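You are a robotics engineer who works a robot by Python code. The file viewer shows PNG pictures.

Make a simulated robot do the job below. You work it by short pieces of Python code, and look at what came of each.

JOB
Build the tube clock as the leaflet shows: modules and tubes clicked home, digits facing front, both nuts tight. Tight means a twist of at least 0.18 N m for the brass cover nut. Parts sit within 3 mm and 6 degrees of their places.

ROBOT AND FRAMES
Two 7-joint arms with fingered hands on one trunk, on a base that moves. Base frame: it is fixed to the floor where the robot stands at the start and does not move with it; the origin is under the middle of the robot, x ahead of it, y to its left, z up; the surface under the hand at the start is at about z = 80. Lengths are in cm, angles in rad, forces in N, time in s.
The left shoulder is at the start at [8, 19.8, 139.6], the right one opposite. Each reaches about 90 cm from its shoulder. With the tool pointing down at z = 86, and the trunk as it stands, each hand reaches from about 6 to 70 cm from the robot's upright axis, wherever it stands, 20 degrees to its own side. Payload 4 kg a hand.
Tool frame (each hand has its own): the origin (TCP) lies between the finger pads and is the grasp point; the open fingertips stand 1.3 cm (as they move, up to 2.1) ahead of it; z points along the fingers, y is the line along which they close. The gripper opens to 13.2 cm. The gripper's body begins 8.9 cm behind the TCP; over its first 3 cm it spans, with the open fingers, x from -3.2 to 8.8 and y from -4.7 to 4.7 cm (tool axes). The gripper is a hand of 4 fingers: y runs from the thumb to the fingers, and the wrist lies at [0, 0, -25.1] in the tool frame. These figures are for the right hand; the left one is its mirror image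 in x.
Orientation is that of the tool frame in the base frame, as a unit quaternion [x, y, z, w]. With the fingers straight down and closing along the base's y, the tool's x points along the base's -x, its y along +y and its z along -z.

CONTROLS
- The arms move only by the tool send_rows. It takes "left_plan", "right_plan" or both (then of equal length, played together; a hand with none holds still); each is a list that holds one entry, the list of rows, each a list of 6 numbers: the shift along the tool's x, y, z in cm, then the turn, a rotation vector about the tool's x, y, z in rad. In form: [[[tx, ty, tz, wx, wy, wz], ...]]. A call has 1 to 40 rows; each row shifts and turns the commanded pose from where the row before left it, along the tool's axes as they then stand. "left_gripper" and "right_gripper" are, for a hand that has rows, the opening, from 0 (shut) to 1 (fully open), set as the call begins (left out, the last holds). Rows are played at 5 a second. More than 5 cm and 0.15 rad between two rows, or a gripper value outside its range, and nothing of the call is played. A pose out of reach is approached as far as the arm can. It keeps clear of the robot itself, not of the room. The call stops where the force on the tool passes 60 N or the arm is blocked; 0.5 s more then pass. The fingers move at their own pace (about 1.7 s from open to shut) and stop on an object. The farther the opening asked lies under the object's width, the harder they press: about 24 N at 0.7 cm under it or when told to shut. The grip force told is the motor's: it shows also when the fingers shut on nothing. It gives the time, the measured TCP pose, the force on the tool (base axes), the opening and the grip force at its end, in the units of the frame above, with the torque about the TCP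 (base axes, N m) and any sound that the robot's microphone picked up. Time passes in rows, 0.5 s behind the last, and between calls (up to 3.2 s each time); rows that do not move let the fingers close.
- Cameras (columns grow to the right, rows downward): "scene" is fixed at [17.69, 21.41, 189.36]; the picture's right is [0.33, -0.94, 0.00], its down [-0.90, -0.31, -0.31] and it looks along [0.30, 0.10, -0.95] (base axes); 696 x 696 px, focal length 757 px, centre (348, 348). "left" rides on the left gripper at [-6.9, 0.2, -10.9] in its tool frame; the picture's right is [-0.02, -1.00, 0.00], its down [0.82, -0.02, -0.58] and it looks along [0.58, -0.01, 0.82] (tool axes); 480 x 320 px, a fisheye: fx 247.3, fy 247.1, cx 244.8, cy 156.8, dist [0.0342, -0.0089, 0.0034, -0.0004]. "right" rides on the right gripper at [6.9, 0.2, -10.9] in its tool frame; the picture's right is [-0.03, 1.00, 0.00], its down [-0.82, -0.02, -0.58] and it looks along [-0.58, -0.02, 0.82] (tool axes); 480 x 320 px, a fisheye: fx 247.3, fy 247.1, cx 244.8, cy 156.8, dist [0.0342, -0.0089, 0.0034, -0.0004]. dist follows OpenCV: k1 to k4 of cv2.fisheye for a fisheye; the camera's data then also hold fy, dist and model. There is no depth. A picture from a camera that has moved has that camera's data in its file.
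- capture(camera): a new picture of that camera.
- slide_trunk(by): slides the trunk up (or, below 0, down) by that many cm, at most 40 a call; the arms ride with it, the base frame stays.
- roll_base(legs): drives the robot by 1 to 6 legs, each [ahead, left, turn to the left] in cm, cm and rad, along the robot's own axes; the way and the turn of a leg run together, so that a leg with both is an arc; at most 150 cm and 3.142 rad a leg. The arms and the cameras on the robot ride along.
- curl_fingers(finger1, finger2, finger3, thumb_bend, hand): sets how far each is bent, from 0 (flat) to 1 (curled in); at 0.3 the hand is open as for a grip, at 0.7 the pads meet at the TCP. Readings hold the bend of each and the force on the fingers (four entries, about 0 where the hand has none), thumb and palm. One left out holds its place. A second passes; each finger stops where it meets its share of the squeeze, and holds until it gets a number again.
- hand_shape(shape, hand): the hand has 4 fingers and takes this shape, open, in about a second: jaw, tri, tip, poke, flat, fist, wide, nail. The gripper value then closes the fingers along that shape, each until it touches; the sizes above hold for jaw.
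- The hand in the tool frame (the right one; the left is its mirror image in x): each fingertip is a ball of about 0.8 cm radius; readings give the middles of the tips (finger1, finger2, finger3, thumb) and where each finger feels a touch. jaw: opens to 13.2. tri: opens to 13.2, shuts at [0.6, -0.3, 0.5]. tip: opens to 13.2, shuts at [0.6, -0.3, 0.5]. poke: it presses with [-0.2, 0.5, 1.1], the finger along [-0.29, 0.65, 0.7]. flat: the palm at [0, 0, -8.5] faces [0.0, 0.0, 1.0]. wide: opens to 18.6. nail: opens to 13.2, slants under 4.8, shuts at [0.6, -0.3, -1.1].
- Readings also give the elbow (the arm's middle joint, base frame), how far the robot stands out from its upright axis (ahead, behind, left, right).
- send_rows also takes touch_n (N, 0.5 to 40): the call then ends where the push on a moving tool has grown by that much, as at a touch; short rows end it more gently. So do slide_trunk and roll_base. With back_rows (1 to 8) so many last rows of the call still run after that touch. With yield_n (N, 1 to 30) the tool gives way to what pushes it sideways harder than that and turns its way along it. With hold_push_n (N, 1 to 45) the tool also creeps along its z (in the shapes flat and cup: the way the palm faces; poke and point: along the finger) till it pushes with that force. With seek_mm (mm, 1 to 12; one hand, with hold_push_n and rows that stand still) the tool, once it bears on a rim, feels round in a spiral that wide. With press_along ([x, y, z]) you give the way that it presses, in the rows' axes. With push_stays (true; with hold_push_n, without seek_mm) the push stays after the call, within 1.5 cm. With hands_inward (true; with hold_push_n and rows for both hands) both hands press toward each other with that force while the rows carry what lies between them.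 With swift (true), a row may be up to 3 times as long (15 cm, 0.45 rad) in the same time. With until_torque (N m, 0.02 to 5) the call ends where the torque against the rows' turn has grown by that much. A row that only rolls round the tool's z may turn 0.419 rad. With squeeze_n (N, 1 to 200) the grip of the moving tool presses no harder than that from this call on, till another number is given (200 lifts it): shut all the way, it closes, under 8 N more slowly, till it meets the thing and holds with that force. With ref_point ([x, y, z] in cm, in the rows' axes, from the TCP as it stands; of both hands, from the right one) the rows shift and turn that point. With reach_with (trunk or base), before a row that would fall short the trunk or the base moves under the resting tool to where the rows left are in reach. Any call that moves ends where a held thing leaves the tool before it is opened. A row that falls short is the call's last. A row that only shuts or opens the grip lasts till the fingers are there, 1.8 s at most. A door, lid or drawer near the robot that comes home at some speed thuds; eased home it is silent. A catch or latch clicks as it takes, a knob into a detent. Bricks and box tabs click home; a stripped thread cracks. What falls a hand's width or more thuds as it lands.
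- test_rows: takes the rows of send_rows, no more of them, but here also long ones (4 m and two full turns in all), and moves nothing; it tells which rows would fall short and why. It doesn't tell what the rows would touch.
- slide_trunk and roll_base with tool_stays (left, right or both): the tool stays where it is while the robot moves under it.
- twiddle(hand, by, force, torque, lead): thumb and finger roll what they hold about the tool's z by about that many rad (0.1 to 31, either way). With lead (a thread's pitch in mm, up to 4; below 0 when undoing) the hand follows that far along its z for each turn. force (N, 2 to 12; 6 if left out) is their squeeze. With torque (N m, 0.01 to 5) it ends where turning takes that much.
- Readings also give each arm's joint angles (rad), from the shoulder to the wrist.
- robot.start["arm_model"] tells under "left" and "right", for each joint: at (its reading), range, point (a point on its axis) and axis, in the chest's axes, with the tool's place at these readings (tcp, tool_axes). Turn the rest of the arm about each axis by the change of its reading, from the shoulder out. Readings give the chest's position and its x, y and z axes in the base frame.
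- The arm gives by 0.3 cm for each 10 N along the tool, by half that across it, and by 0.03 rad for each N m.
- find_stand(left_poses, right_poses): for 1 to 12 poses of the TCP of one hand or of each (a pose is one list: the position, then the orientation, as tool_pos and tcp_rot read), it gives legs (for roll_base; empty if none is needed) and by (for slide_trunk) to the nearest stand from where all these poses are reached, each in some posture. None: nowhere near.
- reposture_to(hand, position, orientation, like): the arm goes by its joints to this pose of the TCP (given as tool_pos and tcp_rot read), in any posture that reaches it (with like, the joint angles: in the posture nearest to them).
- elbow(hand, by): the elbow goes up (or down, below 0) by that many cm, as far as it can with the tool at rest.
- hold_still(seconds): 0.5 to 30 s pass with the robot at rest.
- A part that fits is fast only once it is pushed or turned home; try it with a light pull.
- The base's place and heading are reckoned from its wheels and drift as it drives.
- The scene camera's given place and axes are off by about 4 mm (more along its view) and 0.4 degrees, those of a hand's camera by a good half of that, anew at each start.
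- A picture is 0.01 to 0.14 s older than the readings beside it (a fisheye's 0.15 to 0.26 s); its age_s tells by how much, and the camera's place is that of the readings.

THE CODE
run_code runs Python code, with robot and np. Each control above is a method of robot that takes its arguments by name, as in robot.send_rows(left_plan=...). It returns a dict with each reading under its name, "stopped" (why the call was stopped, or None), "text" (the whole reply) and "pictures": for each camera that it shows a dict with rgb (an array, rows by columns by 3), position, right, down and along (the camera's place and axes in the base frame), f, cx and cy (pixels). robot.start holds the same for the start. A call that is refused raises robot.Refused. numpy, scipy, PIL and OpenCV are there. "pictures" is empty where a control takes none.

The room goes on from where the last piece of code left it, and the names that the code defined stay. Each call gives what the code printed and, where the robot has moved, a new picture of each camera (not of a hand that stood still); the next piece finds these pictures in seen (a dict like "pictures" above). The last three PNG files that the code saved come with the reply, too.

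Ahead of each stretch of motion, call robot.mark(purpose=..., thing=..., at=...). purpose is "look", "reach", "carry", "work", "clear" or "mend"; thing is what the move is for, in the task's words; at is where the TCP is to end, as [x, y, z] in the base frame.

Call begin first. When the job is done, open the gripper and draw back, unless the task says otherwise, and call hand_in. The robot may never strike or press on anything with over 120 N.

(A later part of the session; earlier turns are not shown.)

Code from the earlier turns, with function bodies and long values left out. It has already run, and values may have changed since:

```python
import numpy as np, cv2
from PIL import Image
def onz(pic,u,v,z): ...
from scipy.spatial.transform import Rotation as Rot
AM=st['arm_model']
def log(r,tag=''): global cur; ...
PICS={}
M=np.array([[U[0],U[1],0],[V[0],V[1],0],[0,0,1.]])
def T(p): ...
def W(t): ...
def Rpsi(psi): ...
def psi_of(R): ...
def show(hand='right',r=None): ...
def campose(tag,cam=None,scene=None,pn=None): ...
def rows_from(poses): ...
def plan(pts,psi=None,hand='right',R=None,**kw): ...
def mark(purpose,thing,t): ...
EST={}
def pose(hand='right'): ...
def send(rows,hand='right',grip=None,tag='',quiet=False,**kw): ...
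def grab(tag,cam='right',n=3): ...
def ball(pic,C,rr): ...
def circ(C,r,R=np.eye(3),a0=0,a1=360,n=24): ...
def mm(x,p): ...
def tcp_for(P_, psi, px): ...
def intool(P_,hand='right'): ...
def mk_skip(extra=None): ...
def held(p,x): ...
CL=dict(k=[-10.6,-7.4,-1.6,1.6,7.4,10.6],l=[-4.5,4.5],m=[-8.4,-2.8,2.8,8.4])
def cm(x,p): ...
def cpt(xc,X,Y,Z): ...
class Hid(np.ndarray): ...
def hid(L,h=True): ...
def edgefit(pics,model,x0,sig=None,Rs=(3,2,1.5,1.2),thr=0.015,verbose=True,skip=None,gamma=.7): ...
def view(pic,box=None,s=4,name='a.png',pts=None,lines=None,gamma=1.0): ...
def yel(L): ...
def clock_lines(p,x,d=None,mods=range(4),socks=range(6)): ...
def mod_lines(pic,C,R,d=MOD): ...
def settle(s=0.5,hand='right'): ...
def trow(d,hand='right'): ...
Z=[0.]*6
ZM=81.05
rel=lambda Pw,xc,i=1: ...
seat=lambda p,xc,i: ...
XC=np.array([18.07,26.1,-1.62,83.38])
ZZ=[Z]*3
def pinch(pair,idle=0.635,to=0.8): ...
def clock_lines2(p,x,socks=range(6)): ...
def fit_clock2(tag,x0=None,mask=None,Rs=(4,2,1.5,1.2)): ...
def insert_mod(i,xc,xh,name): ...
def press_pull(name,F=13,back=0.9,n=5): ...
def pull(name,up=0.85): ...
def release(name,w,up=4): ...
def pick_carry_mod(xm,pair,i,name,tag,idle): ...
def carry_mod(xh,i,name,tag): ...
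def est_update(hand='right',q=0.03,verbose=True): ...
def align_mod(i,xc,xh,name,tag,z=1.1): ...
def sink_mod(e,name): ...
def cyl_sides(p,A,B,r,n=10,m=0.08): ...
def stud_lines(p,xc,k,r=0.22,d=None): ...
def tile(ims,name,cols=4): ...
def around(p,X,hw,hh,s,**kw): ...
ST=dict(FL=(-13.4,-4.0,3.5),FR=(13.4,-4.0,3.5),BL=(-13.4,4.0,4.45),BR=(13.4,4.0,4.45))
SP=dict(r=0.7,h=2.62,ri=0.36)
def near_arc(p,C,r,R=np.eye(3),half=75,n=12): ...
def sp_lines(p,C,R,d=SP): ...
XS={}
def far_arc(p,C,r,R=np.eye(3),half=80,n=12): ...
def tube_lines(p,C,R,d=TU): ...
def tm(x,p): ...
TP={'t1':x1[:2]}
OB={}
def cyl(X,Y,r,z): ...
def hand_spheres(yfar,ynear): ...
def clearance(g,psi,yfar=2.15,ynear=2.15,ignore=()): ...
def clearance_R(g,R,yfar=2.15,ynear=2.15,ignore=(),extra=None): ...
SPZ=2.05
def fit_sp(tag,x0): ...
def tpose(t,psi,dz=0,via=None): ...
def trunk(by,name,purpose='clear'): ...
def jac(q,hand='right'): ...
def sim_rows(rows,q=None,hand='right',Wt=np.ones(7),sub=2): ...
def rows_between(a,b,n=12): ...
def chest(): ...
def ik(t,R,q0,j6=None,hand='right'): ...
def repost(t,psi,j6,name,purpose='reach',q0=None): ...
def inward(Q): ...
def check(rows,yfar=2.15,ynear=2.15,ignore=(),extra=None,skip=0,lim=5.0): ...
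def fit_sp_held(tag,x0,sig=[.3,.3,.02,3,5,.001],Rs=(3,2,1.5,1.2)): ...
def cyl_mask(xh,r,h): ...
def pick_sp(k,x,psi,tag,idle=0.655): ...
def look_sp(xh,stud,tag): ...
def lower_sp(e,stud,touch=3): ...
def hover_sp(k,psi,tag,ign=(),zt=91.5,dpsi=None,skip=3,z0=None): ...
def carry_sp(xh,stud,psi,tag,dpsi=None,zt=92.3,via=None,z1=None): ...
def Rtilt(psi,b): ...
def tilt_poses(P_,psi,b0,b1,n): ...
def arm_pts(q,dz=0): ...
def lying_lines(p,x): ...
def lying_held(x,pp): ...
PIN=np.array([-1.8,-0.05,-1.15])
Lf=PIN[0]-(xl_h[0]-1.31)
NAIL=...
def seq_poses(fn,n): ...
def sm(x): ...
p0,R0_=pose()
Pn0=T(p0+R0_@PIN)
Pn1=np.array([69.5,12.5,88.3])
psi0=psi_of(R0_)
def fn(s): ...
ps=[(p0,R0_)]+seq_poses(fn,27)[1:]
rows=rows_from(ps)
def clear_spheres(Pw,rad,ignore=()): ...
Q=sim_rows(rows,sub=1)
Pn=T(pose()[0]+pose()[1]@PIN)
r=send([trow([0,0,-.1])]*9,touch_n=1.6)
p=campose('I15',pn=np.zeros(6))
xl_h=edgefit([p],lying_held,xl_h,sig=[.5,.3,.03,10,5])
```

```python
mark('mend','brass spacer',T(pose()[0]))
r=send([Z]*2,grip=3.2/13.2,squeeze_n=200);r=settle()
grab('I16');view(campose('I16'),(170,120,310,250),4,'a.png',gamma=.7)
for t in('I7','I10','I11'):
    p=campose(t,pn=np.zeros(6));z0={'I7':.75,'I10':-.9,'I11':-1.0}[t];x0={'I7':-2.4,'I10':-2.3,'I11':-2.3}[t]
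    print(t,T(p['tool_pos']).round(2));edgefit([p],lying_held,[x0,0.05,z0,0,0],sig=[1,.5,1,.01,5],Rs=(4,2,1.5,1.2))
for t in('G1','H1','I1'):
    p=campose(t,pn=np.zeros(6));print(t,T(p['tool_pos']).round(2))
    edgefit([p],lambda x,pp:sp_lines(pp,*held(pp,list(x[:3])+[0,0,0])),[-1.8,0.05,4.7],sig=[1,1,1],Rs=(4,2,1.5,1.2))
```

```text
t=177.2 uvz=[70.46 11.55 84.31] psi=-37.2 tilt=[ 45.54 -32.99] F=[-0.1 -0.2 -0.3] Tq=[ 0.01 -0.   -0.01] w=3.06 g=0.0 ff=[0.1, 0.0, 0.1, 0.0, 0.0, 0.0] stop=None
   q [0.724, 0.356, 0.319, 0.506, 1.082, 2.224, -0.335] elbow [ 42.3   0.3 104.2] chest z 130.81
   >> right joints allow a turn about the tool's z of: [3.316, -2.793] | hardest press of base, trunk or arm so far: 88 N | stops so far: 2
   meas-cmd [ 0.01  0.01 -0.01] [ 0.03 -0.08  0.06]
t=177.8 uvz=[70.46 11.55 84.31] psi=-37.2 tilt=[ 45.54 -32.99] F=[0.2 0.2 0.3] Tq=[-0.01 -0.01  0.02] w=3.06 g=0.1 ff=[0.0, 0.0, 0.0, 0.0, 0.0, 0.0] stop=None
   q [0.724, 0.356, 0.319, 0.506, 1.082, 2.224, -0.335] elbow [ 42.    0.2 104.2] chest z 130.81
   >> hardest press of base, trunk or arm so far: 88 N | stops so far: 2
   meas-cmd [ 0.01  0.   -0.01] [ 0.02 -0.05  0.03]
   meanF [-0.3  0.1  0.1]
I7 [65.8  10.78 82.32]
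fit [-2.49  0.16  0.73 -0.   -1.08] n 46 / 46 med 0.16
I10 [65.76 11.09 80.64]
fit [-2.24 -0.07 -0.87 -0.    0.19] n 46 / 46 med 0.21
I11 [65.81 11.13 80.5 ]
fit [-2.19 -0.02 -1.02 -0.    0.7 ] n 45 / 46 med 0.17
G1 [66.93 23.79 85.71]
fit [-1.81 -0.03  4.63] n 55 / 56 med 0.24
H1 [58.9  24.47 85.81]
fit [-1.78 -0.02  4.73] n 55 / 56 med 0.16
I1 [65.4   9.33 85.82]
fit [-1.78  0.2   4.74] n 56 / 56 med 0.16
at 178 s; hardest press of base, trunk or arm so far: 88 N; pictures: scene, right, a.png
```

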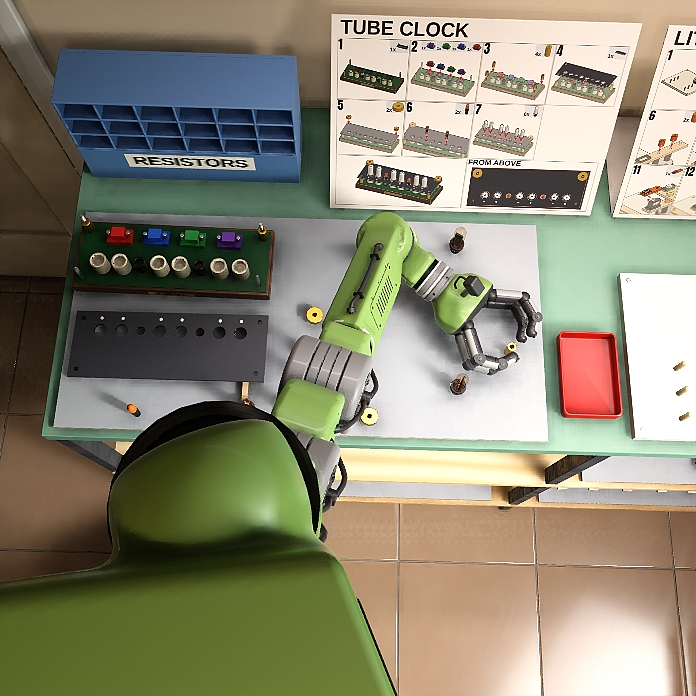

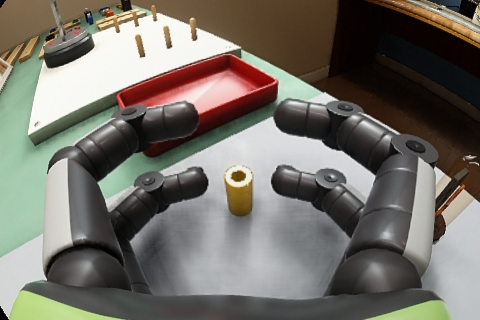

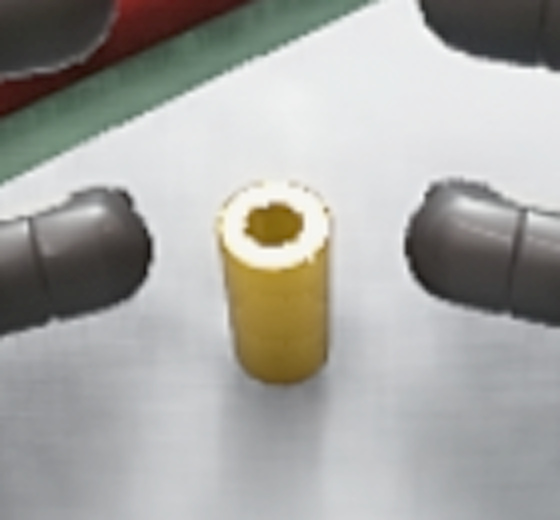

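```python
print(OB);print(XC,CL,ST,TP,XS)
grab('J0');grab('J0s','scene')
p=campose('J0');view(p,None,2,'a.png',gamma=.8)
Image.fromarray(PICS['J0s']['rgb']).save('b.png')
```

```text
{'t1': [(np.float64(61.586490606660135), np.float64(29.407882011239018), 0.92, 87.95), (np.float64(61.586490606660135), np.float64(29.407882011239018), 1.15, 83.14999999999999)], 't2': [(np.float64(61.20640544089627), np.float64(6.475491504318534), 0.92, 87.95), (np.float64(61.20640544089627), np.float64(6.475491504318534), 1.15, 83.14999999999999)], 't3': [(np.float64(39.292708508232494), np.float64(11.268269347325615), 0.92, 87.95), (np.float64(39.292708508232494), np.float64(11.268269347325615), 1.15, 83.14999999999999)], 't4': [(np.float64(40.006443201002874), np.float64(6.814142209551666), 0.92, 87.95), (np.float64(40.006443201002874), np.float64(6.814142209551666), 1.15, 83.14999999999999)], 't5': [(np.float64(37.799145606164544), np.float64(2.331286404947146), 0.92, 87.95), (np.float64(37.799145606164544), np.float64(2.331286404947146), 1.15, 83.14999999999999)], 't6': [(np.float64(30.621152185705952), np.float64(2.5579882672246783), 0.92, 87.95), (np.float64(30.621152185705952), np.float64(2.5579882672246783), 1.15, 83.14999999999999)], 'sp4': [(np.float64(43.94854979274888), np.float64(8.561715340121044), 0.7, 83.7)], 'la1': [(np.float64(49.3377550050544), np.float64(17.636730506335795), 0.6, 85.45)], 'la2': [(np.float64(14.422654343237179), np.float64(1.857696252245686), 0.6, 85.45)], 'nut1': [(np.float64(39.82636975832264), np.float64(17.37624000682049), 1.3, 82.25)], 'nut2': [(np.float64(48.252941696495604), np.float64(1.947316413143042), 1.3, 82.25)], 'stick': [(np.float64(47.09210500669248), np.float64(15.475918599008624), 0.55, 81.95), (np.float64(47.080982942778846), np.float64(14.569581384344422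), 0.55, 81.95), (np.float64(47.06986087886522), np.float64(13.663244169680219), 0.55, 81.95), (np.float64(47.05873881495159), np.float64(12.756906955016017), 0.55, 81.95), (np.float64(47.04761675103796), np.float64(11.850569740351816), 0.55, 81.95), (np.float64(47.03649468712433), np.float64(10.944232525687614), 0.55, 81.95), (np.float64(47.0253726232107), np.float64(10.037895311023412), 0.55, 81.95), (np.float64(47.01425055929707), np.float64(9.131558096359209), 0.55, 81.95), (np.float64(47.003128495383436), np.float64(8.225220881695007), 0.55, 81.95), (np.float64(46.99200643146981), np.float64(7.318883667030805), 0.55, 81.95), (np.float64(46.98088436755618), np.float64(6.412546452366602), 0.55, 81.95), (np.float64(46.96976230364255), np.float64(5.5062092377024), 0.55, 81.95), (np.float64(46.95864023972892), np.float64(4.599872023038198), 0.55, 81.95), (np.float64(46.94751817581529), np.float64(3.6935348083739967), 0.55, 81.95)], 'socks': [(np.float64(7.411476080677275), np.float64(24.180555324781327), 1.22, np.float64(85.92999999999999)), (np.float64(10.610197065158095), np.float64(24.090089511116453), 1.22, np.float64(85.92999999999999)), (np.float64(16.407878849529585), np.float64(23.92612022384887), 1.22, np.float64(85.92999999999999)), (np.float64(19.606599834010403), np.float64(23.835654410183995), 1.22, np.float64(85.92999999999999)), (np.float64(25.404281618381894), np.float64(23.671685122916408), 1.22, np.float64(85.92999999999999)), (np.float64(28.603002602862713), np.float64(23.581219309251537), 1.22, np.float64(85.92999999999999)), (np.float64(13.509037957343839), np.float64(24.00810486748266), 0.85, np.float64(85.92999999999999)), (np.float64(22.50544072619615), np.float64(23.753669766550203), 0.85, np.float64(85.92999999999999))], 'mods': [(np.float64(9.449807853722506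), np.float64(29.04487476155707), 1.0, np.float64(85.78)), (np.float64(10.04956803831266), np.float64(29.027912421494907), 1.0, np.float64(85.78)), (np.float64(15.047569576563943), np.float64(28.886559587643543), 1.0, np.float64(85.78)), (np.float64(15.647329761154097), np.float64(28.86959724758138), 1.0, np.float64(85.78)), (np.float64(20.645331299405377), np.float64(28.72824441373001), 1.0, np.float64(85.78)), (np.float64(21.245091483995534), np.float64(28.711282073667846), 1.0, np.float64(85.78)), (np.float64(26.243093022246818), np.float64(28.56992923981648), 1.0, np.float64(85.78)), (np.float64(26.84285320683697), np.float64(28.552966899754317), 1.0, np.float64(85.78)), (np.float64(8.270279490695202), np.float64(29.078234030345993), 0.3, np.float64(85.47999999999999)), (np.float64(11.229096401339962), np.float64(28.994553152705986), 0.3, np.float64(85.47999999999999)), (np.float64(13.86804121353664), np.float64(28.919918856432464), 0.3, np.float64(85.47999999999999)), (np.float64(16.8268581241814), np.float64(28.836237978792454), 0.3, np.float64(85.47999999999999)), (np.float64(19.465802936378076), np.float64(28.761603682518935), 0.3, np.float64(85.47999999999999)), (np.float64(22.424619847022836), np.float64(28.677922804878925), 0.3, np.float64(85.47999999999999)), (np.float64(25.063564659219512), np.float64(28.603288508605402), 0.3, np.float64(85.47999999999999)), (np.float64(28.022381569864272), np.float64(28.519607630965396), 0.3, np.float64(85.47999999999999)), (np.float64(8.33328517524506), np.float64(28.476212200414217), 0.6, np.float64(84.38)), (np.float64(8.367209855369387), np.float64(29.675732569594526), 0.6, np.float64(84.38)), (np.float64(11.13216603666578), np.float64(28.397054613457453), 0.6, np.float64(84.38)), (np.float64(11.166090716790105), np.float64(29.59657498263776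), 0.6, np.float64(84.38)), (np.float64(13.931046898086496), np.float64(28.317897026500688), 0.6, np.float64(84.38)), (np.float64(13.964971578210825), np.float64(29.517417395680997), 0.6, np.float64(84.38)), (np.float64(16.729927759507216), np.float64(28.238739439543924), 0.6, np.float64(84.38)), (np.float64(16.763852439631542), np.float64(29.438259808724233), 0.6, np.float64(84.38)), (np.float64(19.528808620927933), np.float64(28.15958185258716), 0.6, np.float64(84.38)), (np.float64(19.562733301052262), np.float64(29.359102221767465), 0.6, np.float64(84.38)), (np.float64(22.327689482348653), np.float64(28.08042426563039), 0.6, np.float64(84.38)), (np.float64(22.36161416247298), np.float64(29.2799446348107), 0.6, np.float64(84.38)), (np.float64(25.12657034376937), np.float64(28.001266678673627), 0.6, np.float64(84.38)), (np.float64(25.1604950238937), np.float64(29.200787047853936), 0.6, np.float64(84.38)), (np.float64(27.92545120519009), np.float64(27.922109091716862), 0.6, np.float64(84.38)), (np.float64(27.959375885314415), np.float64(29.12162946089717), 0.6, np.float64(84.38))], 'studFL': [(np.float64(4.5622736104054695), np.float64(22.480424364120637), 0.3, np.float64(86.88))], 'studFR': [(np.float64(31.351561855432344), np.float64(21.722773174677315), 0.3, np.float64(86.88))], 'studBL': [(np.float64(4.788438144567655), np.float64(30.47722682532269), 0.3, np.float64(87.83))], 'studBR': [(np.float64(31.57772638959453), np.float64(29.719575635879366), 0.3, np.float64(87.83))], 'spBR': [(np.float64(31.57772638959453), np.float64(29.719575635879366), 0.7, np.float64(86.0))], 'spBL': [(np.float64(4.788438144567655), np.float64(30.47722682532269), 0.7, np.float64(86.0))]}
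[18.07 26.1  -1.62 83.38] {'k': [-10.6, -7.4, -1.6, 1.6, 7.4, 10.6], 'l': [-4.5, 4.5], 'm': [-8.4, -2.8, 2.8, 8.4]} {'FL': (-13.4, -4.0, 3.5), 'FR': (13.4, -4.0, 3.5), 'BL': (-13.4, 4.0, 4.45), 'BR': (13.4, 4.0, 4.45)} {'t1': array([61.58649061, 29.40788201]), 't2': array([61.20640544,  6.4754915 ]), 't3': array([39.29270851, 11.26826935]), 't4': array([40.0064432 ,  6.81414221]), 't5': array([37.79914561,  2.3312864 ]), 't6': array([30.62115219,  2.55798827])} {'sp1': array([60.064438  , 25.83034901,  0.67366159,  2.63536963]), 'sp2': array([65.18428261, 24.45168151,  0.69219371,  2.6340252 ]), 'sp3': array([66.8777678 , 10.39462054,  0.68925393,  2.6249379 ]), 'sp4': array([43.94854979,  8.56171534,  0.64491854,  2.73470876])}
at 178 s; hardest press of base, trunk or arm so far: 88 N; pictures: a.png, b.png
```

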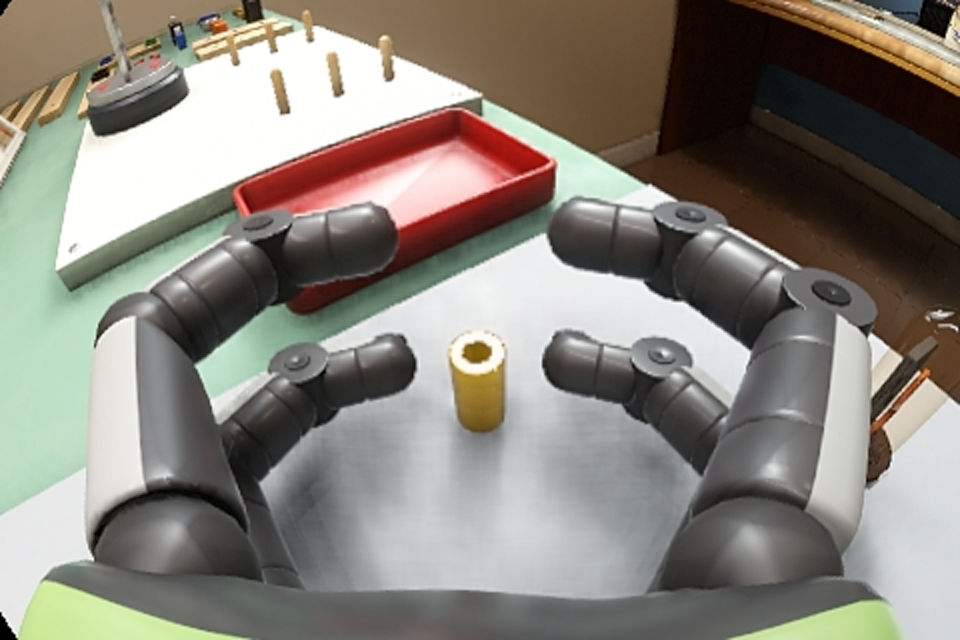

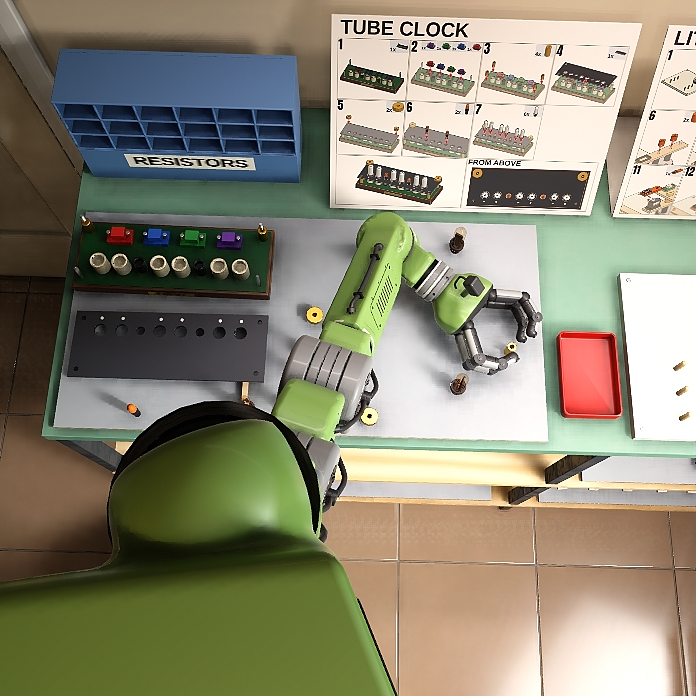

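```python
x3=fit_sp('J0',[69.3,12.45]);view(campose('J0'),(190,130,290,240),5,'a.png',lines=sp_lines(campose('J0'),W([x3[0],x3[1],ZM]),np.eye(3)))
p,R=pose();Pn=T(p+R@PIN);print('pinch',Pn,cur['right_fingertips'],SPZ,PIN)
ps=campose('J0s');print('scene est',T(onz(ps,511.5,347,83.67)))
# simulated untilt after a 4.5 lift
psi=-36;g=tcp_for([x3[0],x3[1],ZM+SPZ],psi,-1.82);h=g+[0,0,2.4]
P0=Pn+[0,0,4.5];P1=h+M@Rpsi(psi)@PIN;print(P0,P1)
poses=[(p+[0,0,4.5],R)]+[(W(P0+(P1-P0)*s)-Rtilt(psi,79*(1-s))@PIN,Rtilt(psi,79*(1-s))) for s in sm(np.linspace(0,1,17))[1:]]
rows=rows_from(poses);print(np.abs(np.array(rows)[:,3:]).max(),np.round(sim_rows(rows,sub=1)[[0,8,-1]],2),inward(sim_rows(rows,sub=1)).max())
```

```text
fit [69.05 12.58] n 52 / 56 med 0.28
pinch [69.29632024 12.45322022 82.76972202] [[1.86, 2.37, -1.06], [-1.79, 2.4, -1.1], [-1.85, -2.4, -1.1], [1.79, -2.43, -0.97]] 2.05 [-1.8  -0.05 -1.15]
scene est [69.13390274 12.37523531 83.67      ]
[69.29632024 12.45322022 87.26972202] [69.09860951 12.61073045 87.15      ]
0.1285902006022581 [[ 0.72  0.36  0.32  0.51  1.08  2.22 -0.34]
 [ 0.92 -0.    0.69  0.97  1.72  2.12 -0.7 ]
 [ 1.27  0.02  0.73  1.02  2.36  2.21 -1.02]] 0.4531624346898854
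at 178 s; hardest press of base, trunk or arm so far: 88 N; pictures: a.png
```

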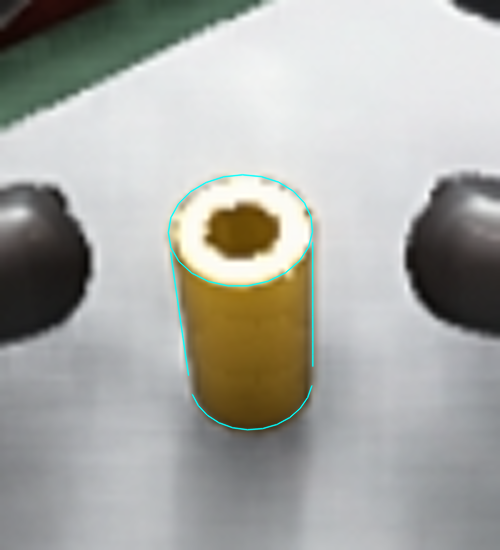

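```python
XS['sp3']=np.array([x3[0],x3[1],.69,2.62])
trunk(4.5,'brass spacer','mend')
p,R=pose();P0=T(p+R@PIN)
poses=[(p,R)]+[(W(P0+(P1-P0)*s)-Rtilt(psi,79*(1-s))@PIN,Rtilt(psi,79*(1-s))) for s in sm(np.linspace(0,1,17))[1:]]
rows=rows_from(poses)+ZZ
if check(rows,2.4,2.4):
    mark('reach','brass spacer',h);send(rows)
    r=log(robot.curl_fingers(hand='right',finger1=.62,finger2=.62,finger3=.62,thumb_bend=.62));print(r['right_fingertips'])
    grab('J1');p=campose('J1');x=fit_sp('J1',XS['sp3']);view(p,(190,90,290,200),4,'b.png',lines=sp_lines(p,W([x[0],x[1],ZM]),np.eye(3)))
    print(intool([x[0],x[1],ZM+SPZ]))
```

```text
t=178.9 uvz=[70.51 11.37 88.81] psi=-36.8 tilt=[ 45.43 -33.2 ] F=[0.3 0.  0.3] Tq=[ 0.02 -0.02  0.  ] w=3.06 g=0.1 ff=[0.0, 0.1, 0.0, 0.0, 0.1, 0.1] stop=None
   q [0.728, 0.351, 0.323, 0.506, 1.084, 2.222, -0.335] elbow [ 42.4   0.4 108.5] chest z 135.32
   >> hardest press of base, trunk or arm so far: 88 N | stops so far: 2
   meas-cmd [ 0.06 -0.17 -0.01] [-0.16 -0.09 -0.18]
rows 19 clearance (2.69, 't2', 0) inward -0.0 0.5 j2 min -0.03 j6 max 2.22 j7 -1.02 -0.34 | every row is in reach
t=182.8 uvz=[70.65 11.4  85.89] psi=-35.9 tilt=[0. 0.] F=[-0.2 -0.7 -1. ] Tq=[0.01 0.02 0.02] w=3.06 g=0.1 ff=[0.1, 0.0, 0.0, 0.0, 0.0, 0.1] stop=None
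   q [1.274, 0.019, 0.726, 1.025, 2.356, 2.211, -1.023] elbow [ 47.   -8.8 108.6] chest z 135.38
   >> right joints allow a turn about the tool's z of: [4.014, -2.094] | hardest press of base, trunk or arm so far: 88 N | stops so far: 2
   meas-cmd [ 0.12 -0.11 -0.11] [-0.   -0.    0.11]
[[1.81, 1.21, -0.16], [-1.8, 1.19, -0.14], [-1.82, -1.22, -0.21], [1.8, -1.23, -0.33]]
fit [69.15 12.57] n 52 / 56 med 0.2
[-1.79356422 -0.05653779  2.86285664]
at 184 s; hardest press of base, trunk or arm so far: 88 N; pictures: scene, right, left, b.png
```

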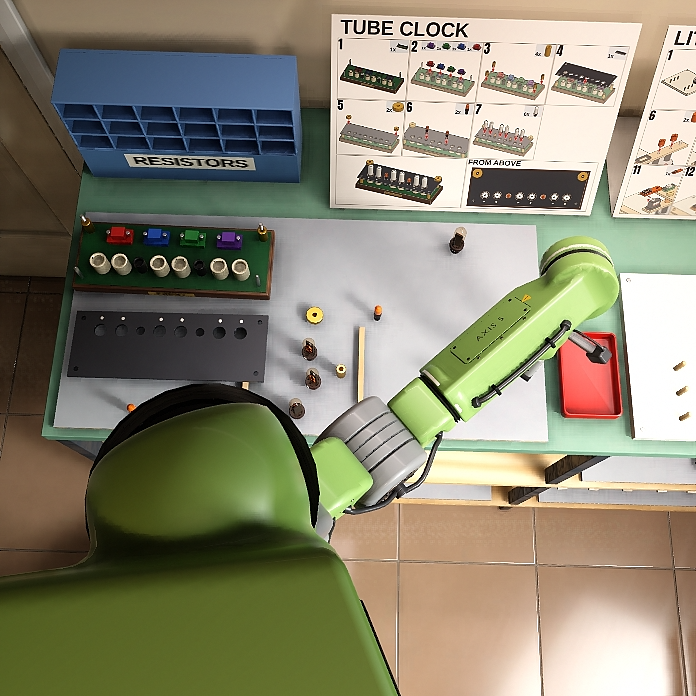

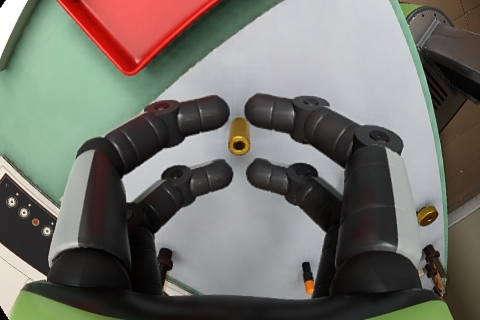

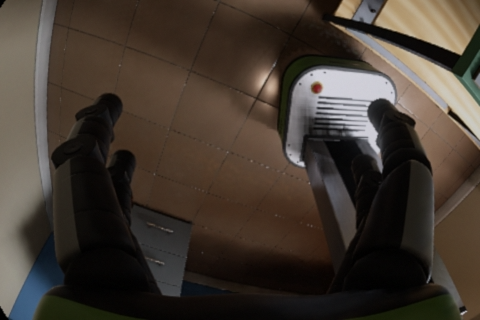

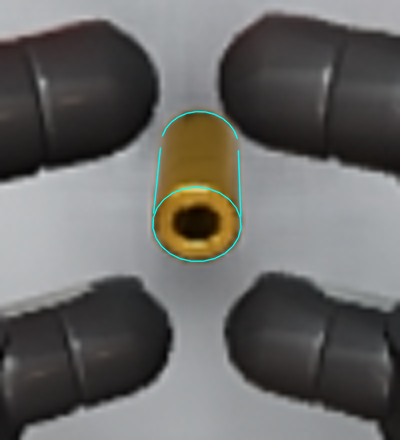

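```python
r=settle();print(r['right_fingertips'],{k:v for k,v in r.items() if 'bend' in k or 'shape' in k})
```

```text
t=184.6 uvz=[70.65 11.4  85.89] psi=-35.9 tilt=[0. 0.] F=[-0.8  0.8  0.5] Tq=[-0.02  0.03 -0.01] w=1.9 g=0.1 ff=[0.1, 0.0, 0.1, 0.0, 0.0, 0.0] stop=None
   q [1.274, 0.019, 0.726, 1.025, 2.356, 2.211, -1.023] elbow [ 47.   -8.8 108.6] chest z 135.38
   >> hardest press of base, trunk or arm so far: 88 N | stops so far: 2
   meas-cmd [ 0.08 -0.07 -0.07] [-0.   -0.    0.07]
   meanF [ 0.2 -0.1  0.1]
[[1.8, 1.6, 0.27], [-1.86, 1.79, 0.27], [-1.84, -1.74, 0.2], [1.84, -1.64, 0.24]] {'left_shape': 'jaw', 'left_bend': [0.3, 0.3, 0.3, 0.3], 'right_shape': 'fingers', 'right_bend': [0.65, 0.65, 0.65, 0.62]}
at 185 s; hardest press of base, trunk or arm so far: 88 N; pictures: scene, right
```

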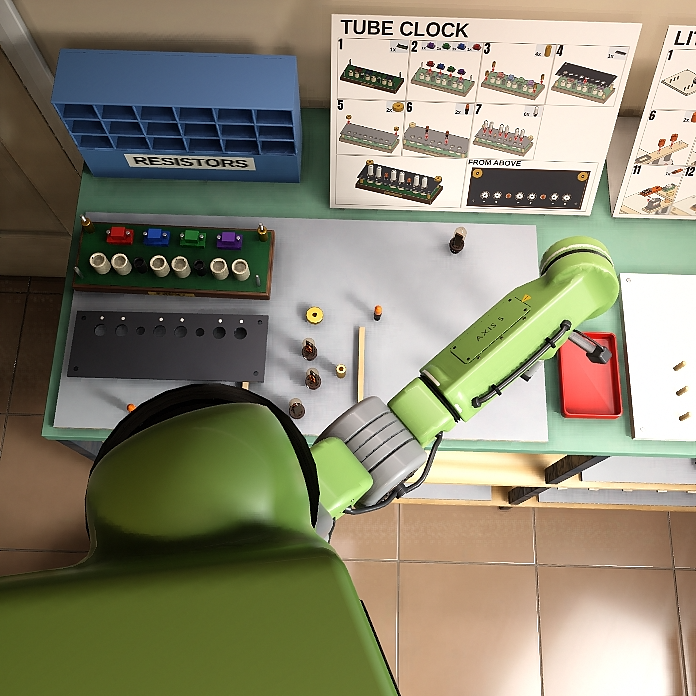

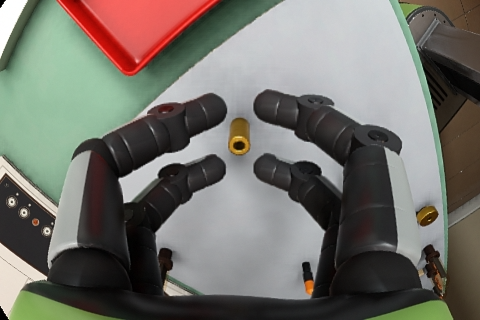

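```python
def down_sp(x,psi,tag,zc=None):
    g=tcp_for([x[0],x[1],ZM+SPZ],psi,-1.82);mark('reach','brass spacer',g)
    r=send(plan([g+[0,0,1.2],g],psi=psi,step=0.8,rad=1)+ZZ);print(r['right_fingertips'])
    grab(tag);p=campose(tag);x=fit_sp(tag,x);view(p,(190,90,290,220),4,'b.png',lines=sp_lines(p,W([x[0],x[1],ZM]),np.eye(3)))
    d=intool([x[0],x[1],ZM+SPZ]);print('spacer in tool',d.round(2));return x,d
x,d=down_sp(x,psi,'J2')
```

```text
t=186.1 uvz=[70.74 11.66 83.71] psi=-35.9 tilt=[0. 0.] F=[-0.5 -0.   0.1] Tq=[0.01 0.04 0.01] w=2.75 g=0.0 ff=[0.1, 0.0, 0.0, 0.0, 0.0, 0.0] stop=None
   q [1.272, 0.049, 0.656, 1.009, 2.41, 2.122, -0.967] elbow [ 47.4  -8.2 108.2] chest z 135.38
   >> right joints allow a turn about the tool's z of: [4.014, -2.094] | hardest press of base, trunk or arm so far: 88 N | stops so far: 2
   meas-cmd [0.12 0.15 0.11] [-0.    0.    0.11]
[[1.88, 2.09, 0.54], [-1.76, 2.09, 0.47], [-1.82, -1.98, 0.53], [1.78, -2.04, 0.43]]
fit [69.21 12.42] n 56 / 56 med 0.19
spacer in tool [-1.68  0.14  0.53]
at 186 s; hardest press of base, trunk or arm so far: 88 N; pictures: scene, right, b.png
```

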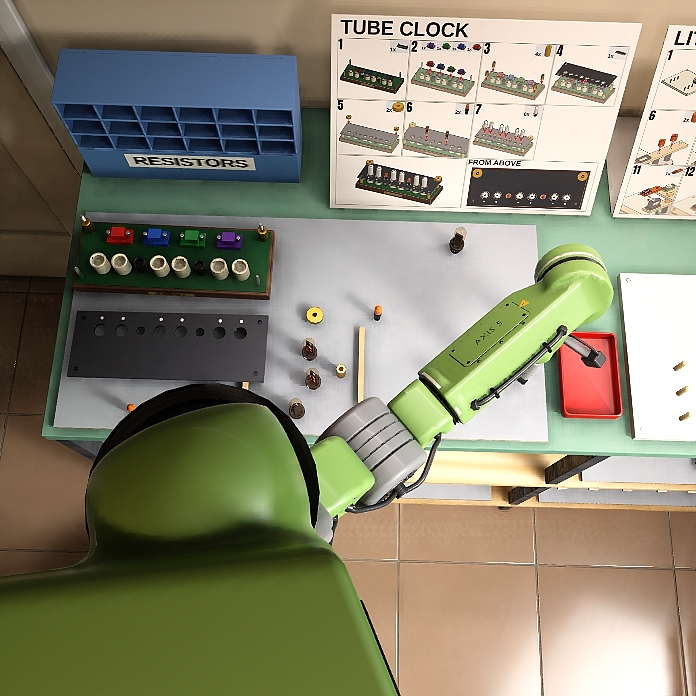

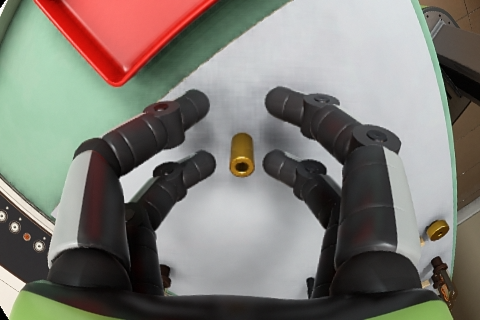

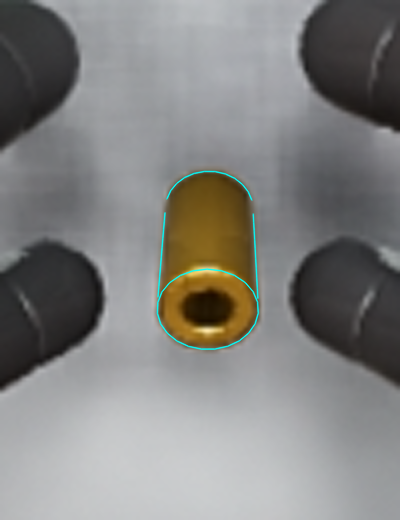

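```python
p=campose('J2');tp,tR=p['tool_pos'],p['tool_R']
Lb=[(ball(p,tp+tR@np.array([-1.8,s*2.05,.5]),.8),(255,255,0)) for s in(1,-1)]+[(ball(p,tp+tR@np.array([1.8,s*2.05,.5]),.8),(255,255,0)) for s in(1,-1)]
view(p,(170,75,320,220),5,'b.png',lines=Lb+sp_lines(p,W([x[0],x[1],ZM]),np.eye(3)),pts=[W([x[0],x[1],ZM+SPZ]),tp+tR@[-1.8,0,.5]],gamma=.7)
x_=edgefit([p],lambda x,pp:sp_lines(pp,W(x),np.eye(3)),[x[0],x[1],ZM],sig=[1,1,.3],skip=mk_skip(),Rs=(2,1.5,1.2));print(intool(x_+[0,0,SPZ]))
```

```text
fit [69.18 12.45 80.99] n 56 / 56 med 0.17
[-1.71787716  0.13404759  0.58684729]
at 186 s; hardest press of base, trunk or arm so far: 88 N; pictures: b.png
```

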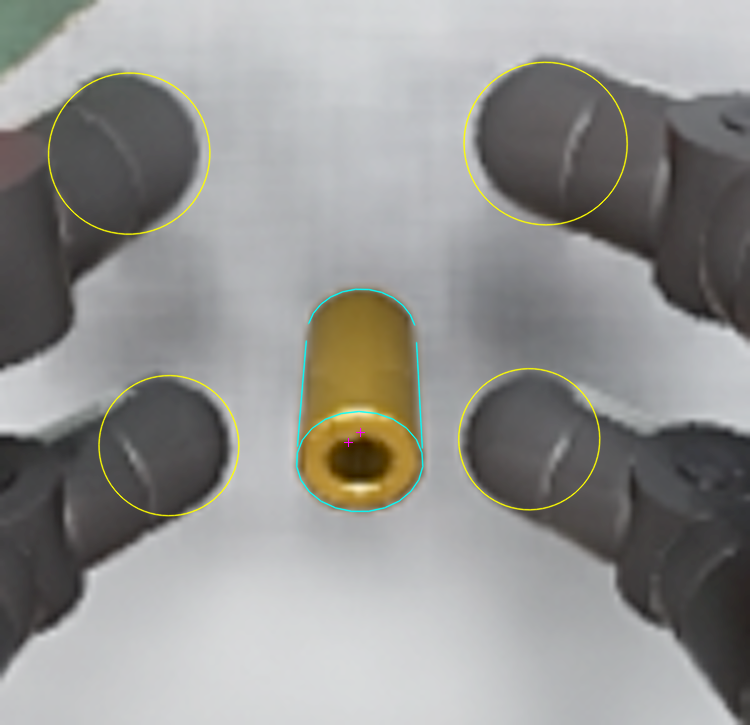

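```python
def centre_pinch(d,tag,x,px=-1.81,idle=.655,to=.8,tol=0.06):
    e=np.array([d[0]-px,d[1]])
    if np.abs(e).max()>tol:
        send([[float(e[0]),float(e[1]),0,0,0,0]]+ZZ,quiet=True)
        grab(tag);x=fit_sp(tag,x);d=intool([x[0],x[1],ZM+SPZ]);print('spacer in tool',d.round(2))
        e=np.array([d[0]-px,d[1]])
        if abs(e[0])>0.08 or abs(e[1])>0.15:return None
    ok=pinch('far',idle,to);grab(tag+'h');xh,m=fit_sp_held(tag+'h',[-1.82,0,SPZ+.5,0,0,0]);p=campose(tag+'h')
    view(p,(190,90,290,220),4,'b.png',lines=yel(m(xh,p)));return ok,xh
res=centre_pinch([-1.70,0.135],'J3',x);print(res)
```

```text
fit [69.19 12.47] n 56 / 56 med 0.13
spacer in tool [-1.82 -0.01  0.54]
pinch ff [0.0, 7.4, 7.5, 0.0, 0.1, 0.1] tips [[1.75, 1.63, 0.52], [-1.81, 1.19, 0.25], [-1.77, -1.26, 0.35], [1.77, -1.56, 0.51]] touch [None, [-1.81, 0.58, 0.16], [-1.87, -0.68, 0.32], None] F [ 1.1  0.7 -0.4] None
fit [-1.85  0.03  2.55 -1.04 -1.84 -0.  ] n 45 / 50 med 0.17
(True, array([-1.84690863e+00,  3.42117184e-02,  2.55050378e+00, -1.04158073e+00,
       -1.84377141e+00, -4.38627585e-09]))
at 188 s; hardest press of base, trunk or arm so far: 88 N; pictures: scene, right, b.png
```

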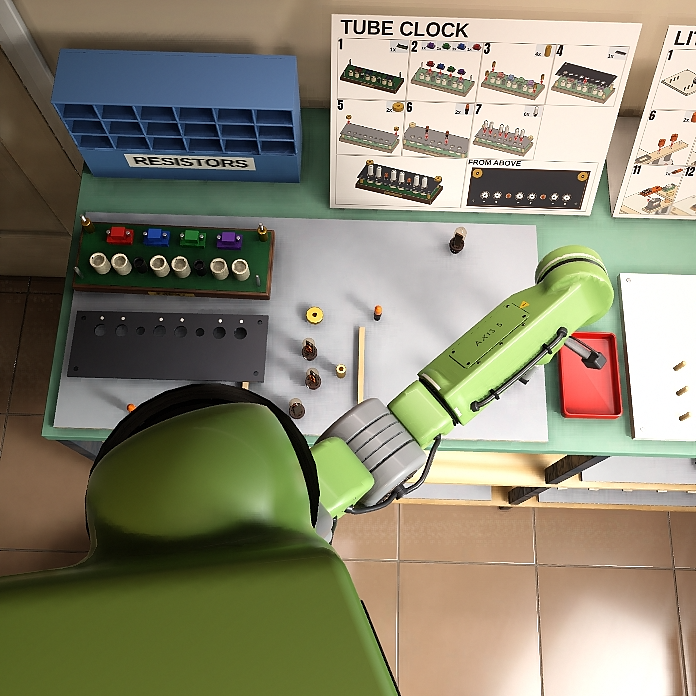

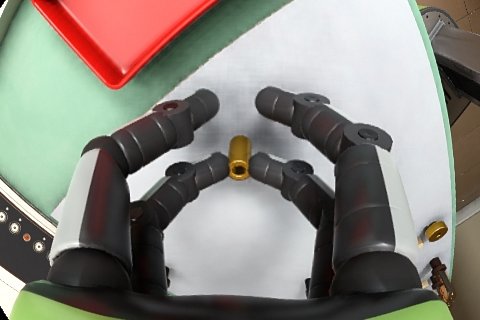

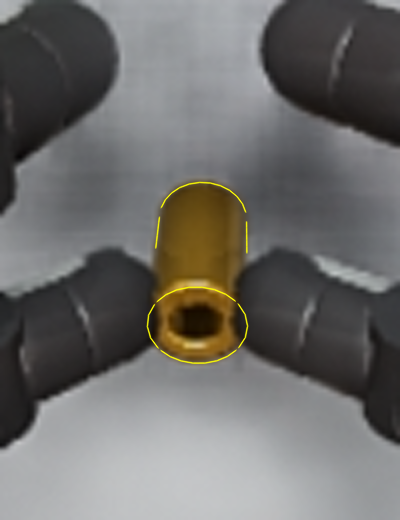

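```python
xh=res[1]
out=carry_sp(xh,'FL',-150,'J4',via=[40,20,92.3],zt=92.3)
print(out)
```

```text
rows 29 clearance (2.29, 'socks', 25) inward -0.0 3.5 j2 min -0.27 j6 max 3.06 j7 -1.15 2.39 | every row is in reach
t=194.4 uvz=[ 3.03 21.49 90.15] psi=-150.1 tilt=[-0.14 -0.18] F=[0.6 0.1 0. ] Tq=[-0.01  0.01  0.  ] w=1.78 g=7.8 ff=[0.0, 7.4, 7.3, 0.1, 0.0, 0.1] stop=None
   q [-0.29, 0.585, -0.033, 1.34, 2.218, 2.424, 2.391] elbow [ 22.8  -1.4 109. ] chest z 135.64
   >> right joints allow a turn about the tool's z of: [0.524, -5.585] | hardest press of base, trunk or arm so far: 88 N | stops so far: 2
   meas-cmd [ 0.05 -0.03  0.17] [-0.18  0.14 -0.06]
fit [-1.86  0.06  2.55 -2.1  -1.57  0.  ] n 45 / 50 med 0.2
fit [18.08 26.06 -1.73 83.42] n 340 / 576 med 0.28
foot - stud top (uvz) [-0.    0.04  0.55]
(array([-1.85546505e+00,  6.11705280e-02,  2.55066456e+00, -2.10150684e+00,
       -1.57144454e+00,  2.93003588e-09]), array([18.0848807 , 26.05648752, -1.73151871, 83.41642815]), array([-0.00344188,  0.03516221,  0.54886221]))
at 194 s; hardest press of base, trunk or arm so far: 88 N; pictures: scene, right, b.png, a.png
```

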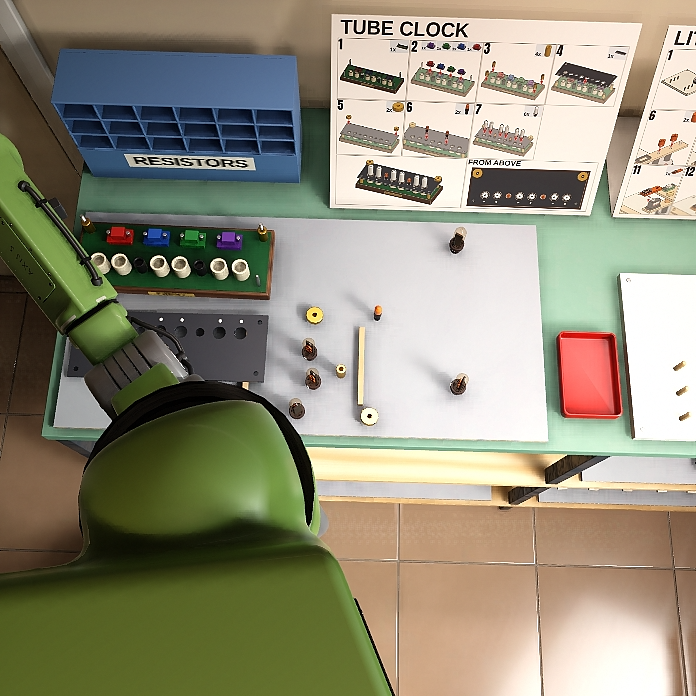

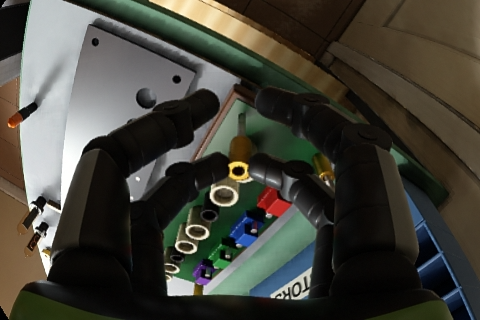

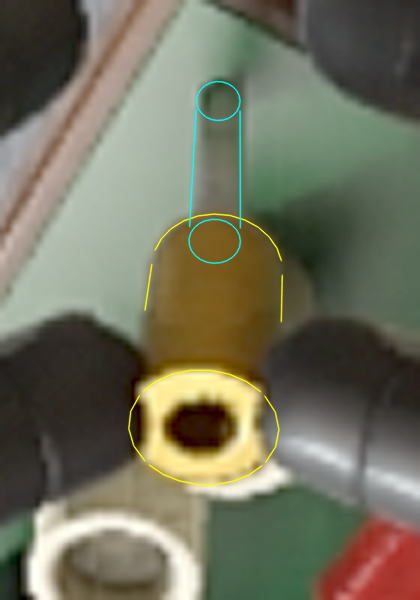

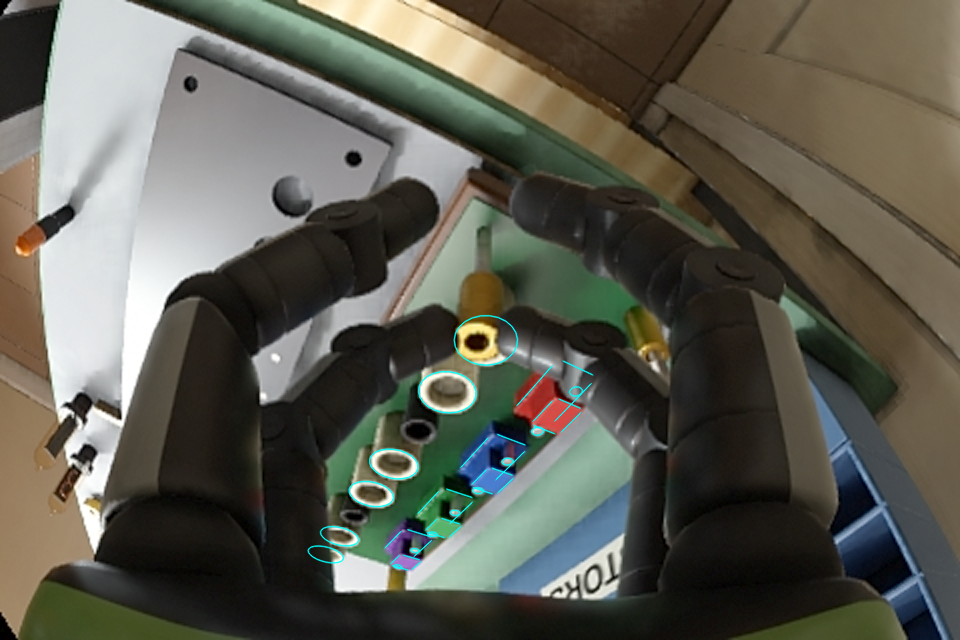

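```python
xh,xc,e=out
dz=lower_sp(e,'FL')
grab('J5');view(campose('J5'),(170,80,310,220),4,'b.png',gamma=.7)
```

```text
t=197.8 uvz=[ 2.86 21.5  85.95] psi=-150.1 tilt=[-0.14 -0.18] F=[-0.7  0.4  1.7] Tq=[ 0.01 -0.03 -0.03] w=1.78 g=7.9 ff=[0.1, 8.4, 7.6, 0.1, 0.1, 0.0] stop=None
   q [-0.293, 0.599, -0.094, 1.265, 2.363, 2.211, 2.539] elbow [ 22.7  -2.  108.7] chest z 135.64
   >> right joints allow a turn about the tool's z of: [0.349, -5.585] | hardest press of base, trunk or arm so far: 88 N | stops so far: 2
   meas-cmd [-0.14  0.01  0.18] [-0.14  0.11 -0.05]
foot above board -0.02 [[1.75, 1.63, 0.52], [-1.81, 1.19, 0.25], [-1.77, -1.26, 0.35], [1.77, -1.56, 0.51]]
at 198 s; hardest press of base, trunk or arm so far: 88 N; pictures: scene, right, b.png
```

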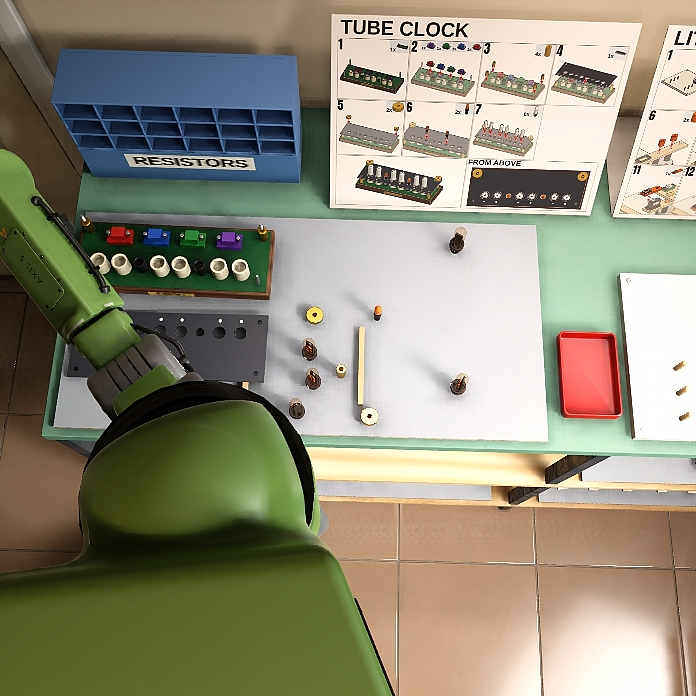

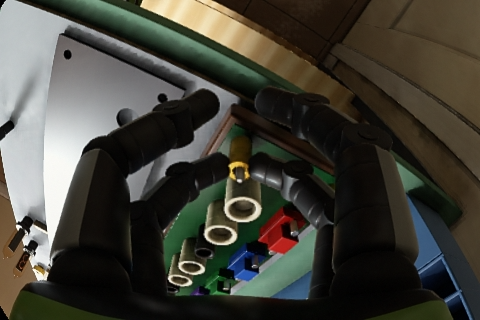

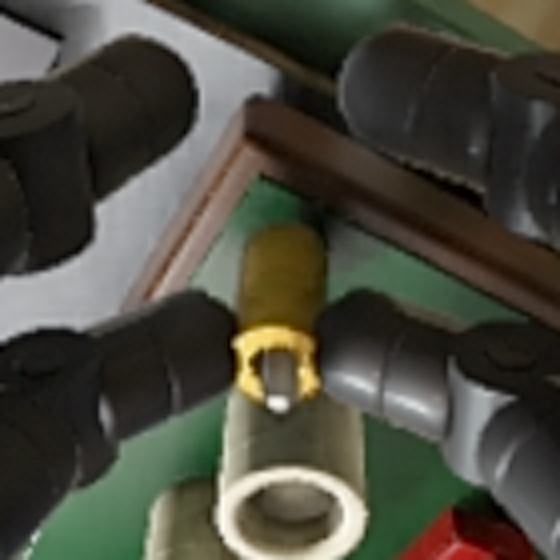

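```python
def uncurl(v=.63):
    r=log(robot.curl_fingers(hand='right',finger1=v,finger2=v,finger3=v,thumb_bend=v));print('open',r['right_fingertips'],r['right_finger forces']);return r
p0=T(pose()[0]);up=p0+[0,0,5.5]
mark('clear','brass spacer',up);uncurl(.63)
send(plan([up],step=2.5)+ZZ)
OB['spFL']=[(*cpt(XC,-13.4,-4,0)[:2],0.7,86.0)]
grab('J6');grab('J6l','left');grab('J6s','scene')
view(campose('J6'),None,2,'a.png',gamma=.7)
print(np.round(AM['right']['range'],2).tolist());show('left');print(cur['robot x, y, heading'],{k:v for k,v in cur.items() if 'stands' in k or 'trunk' in k})
```

```text
open [[1.78, 1.96, 0.63], [-1.85, 1.95, 0.54], [-1.81, -2.08, 0.52], [1.79, -1.98, 0.47]] [0.0, 0.0, 0.1, 0.1, 0.1, 0.1]
t=200.7 uvz=[ 2.9  21.69 91.46] psi=-150.1 tilt=[-0.14 -0.18] F=[-1.1 -0.2 -0.5] Tq=[-0.    0.03 -0.01] w=2.42 g=0.1 ff=[0.1, 0.0, 0.0, 0.1, 0.0, 0.0] stop=None
   q [-0.291, 0.585, 0.002, 1.337, 2.171, 2.489, 2.346] elbow [ 22.4  -1.2 109.6] chest z 135.64
   >> right joints allow a turn about the tool's z of: [0.524, -5.585] | hardest press of base, trunk or arm so far: 88 N | stops so far: 2
   meas-cmd [-0.07  0.21  0.15] [-0.11  0.09 -0.04]
[[-1.87, 1.87], [-1.15, 2.16], [-0.45, 1.66], [0.03, 2.57], [-2.86, 2.86], [-2.86, 2.86], [-3.0, 3.0]]
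t=200.7 uvz=[-28.78 -15.68  98.08] psi=-66.8 tilt=[0.11 0.01] F=[-0.2 -0.4 -0.3] Tq=[-0.01 -0.01 -0.03] w=13.18 g=0.0 ff=[0.0, 0.0, 0.1, 0.0, 0.0, 0.0] stop=None
   q [0.613, -0.663, 1.487, 1.182, 1.129, -2.679, 2.087] elbow [ -3.7 -31.1 113.4] chest z 135.64
   >> right joints allow a turn about the tool's z of: [0.524, -5.585] | hardest press of base, trunk or arm so far: 88 N | stops so far: 2
[1.31, 40.04, 0.714] {'trunk travel left (down, up)': [-76.5, 7.5], 'stands out': [63.7, 27.5, 47.5, 28.1], 'hardest press of base, trunk or arm so far': '88 N'}
at 201 s; hardest press of base, trunk or arm so far: 88 N; pictures: scene, right, a.png
```

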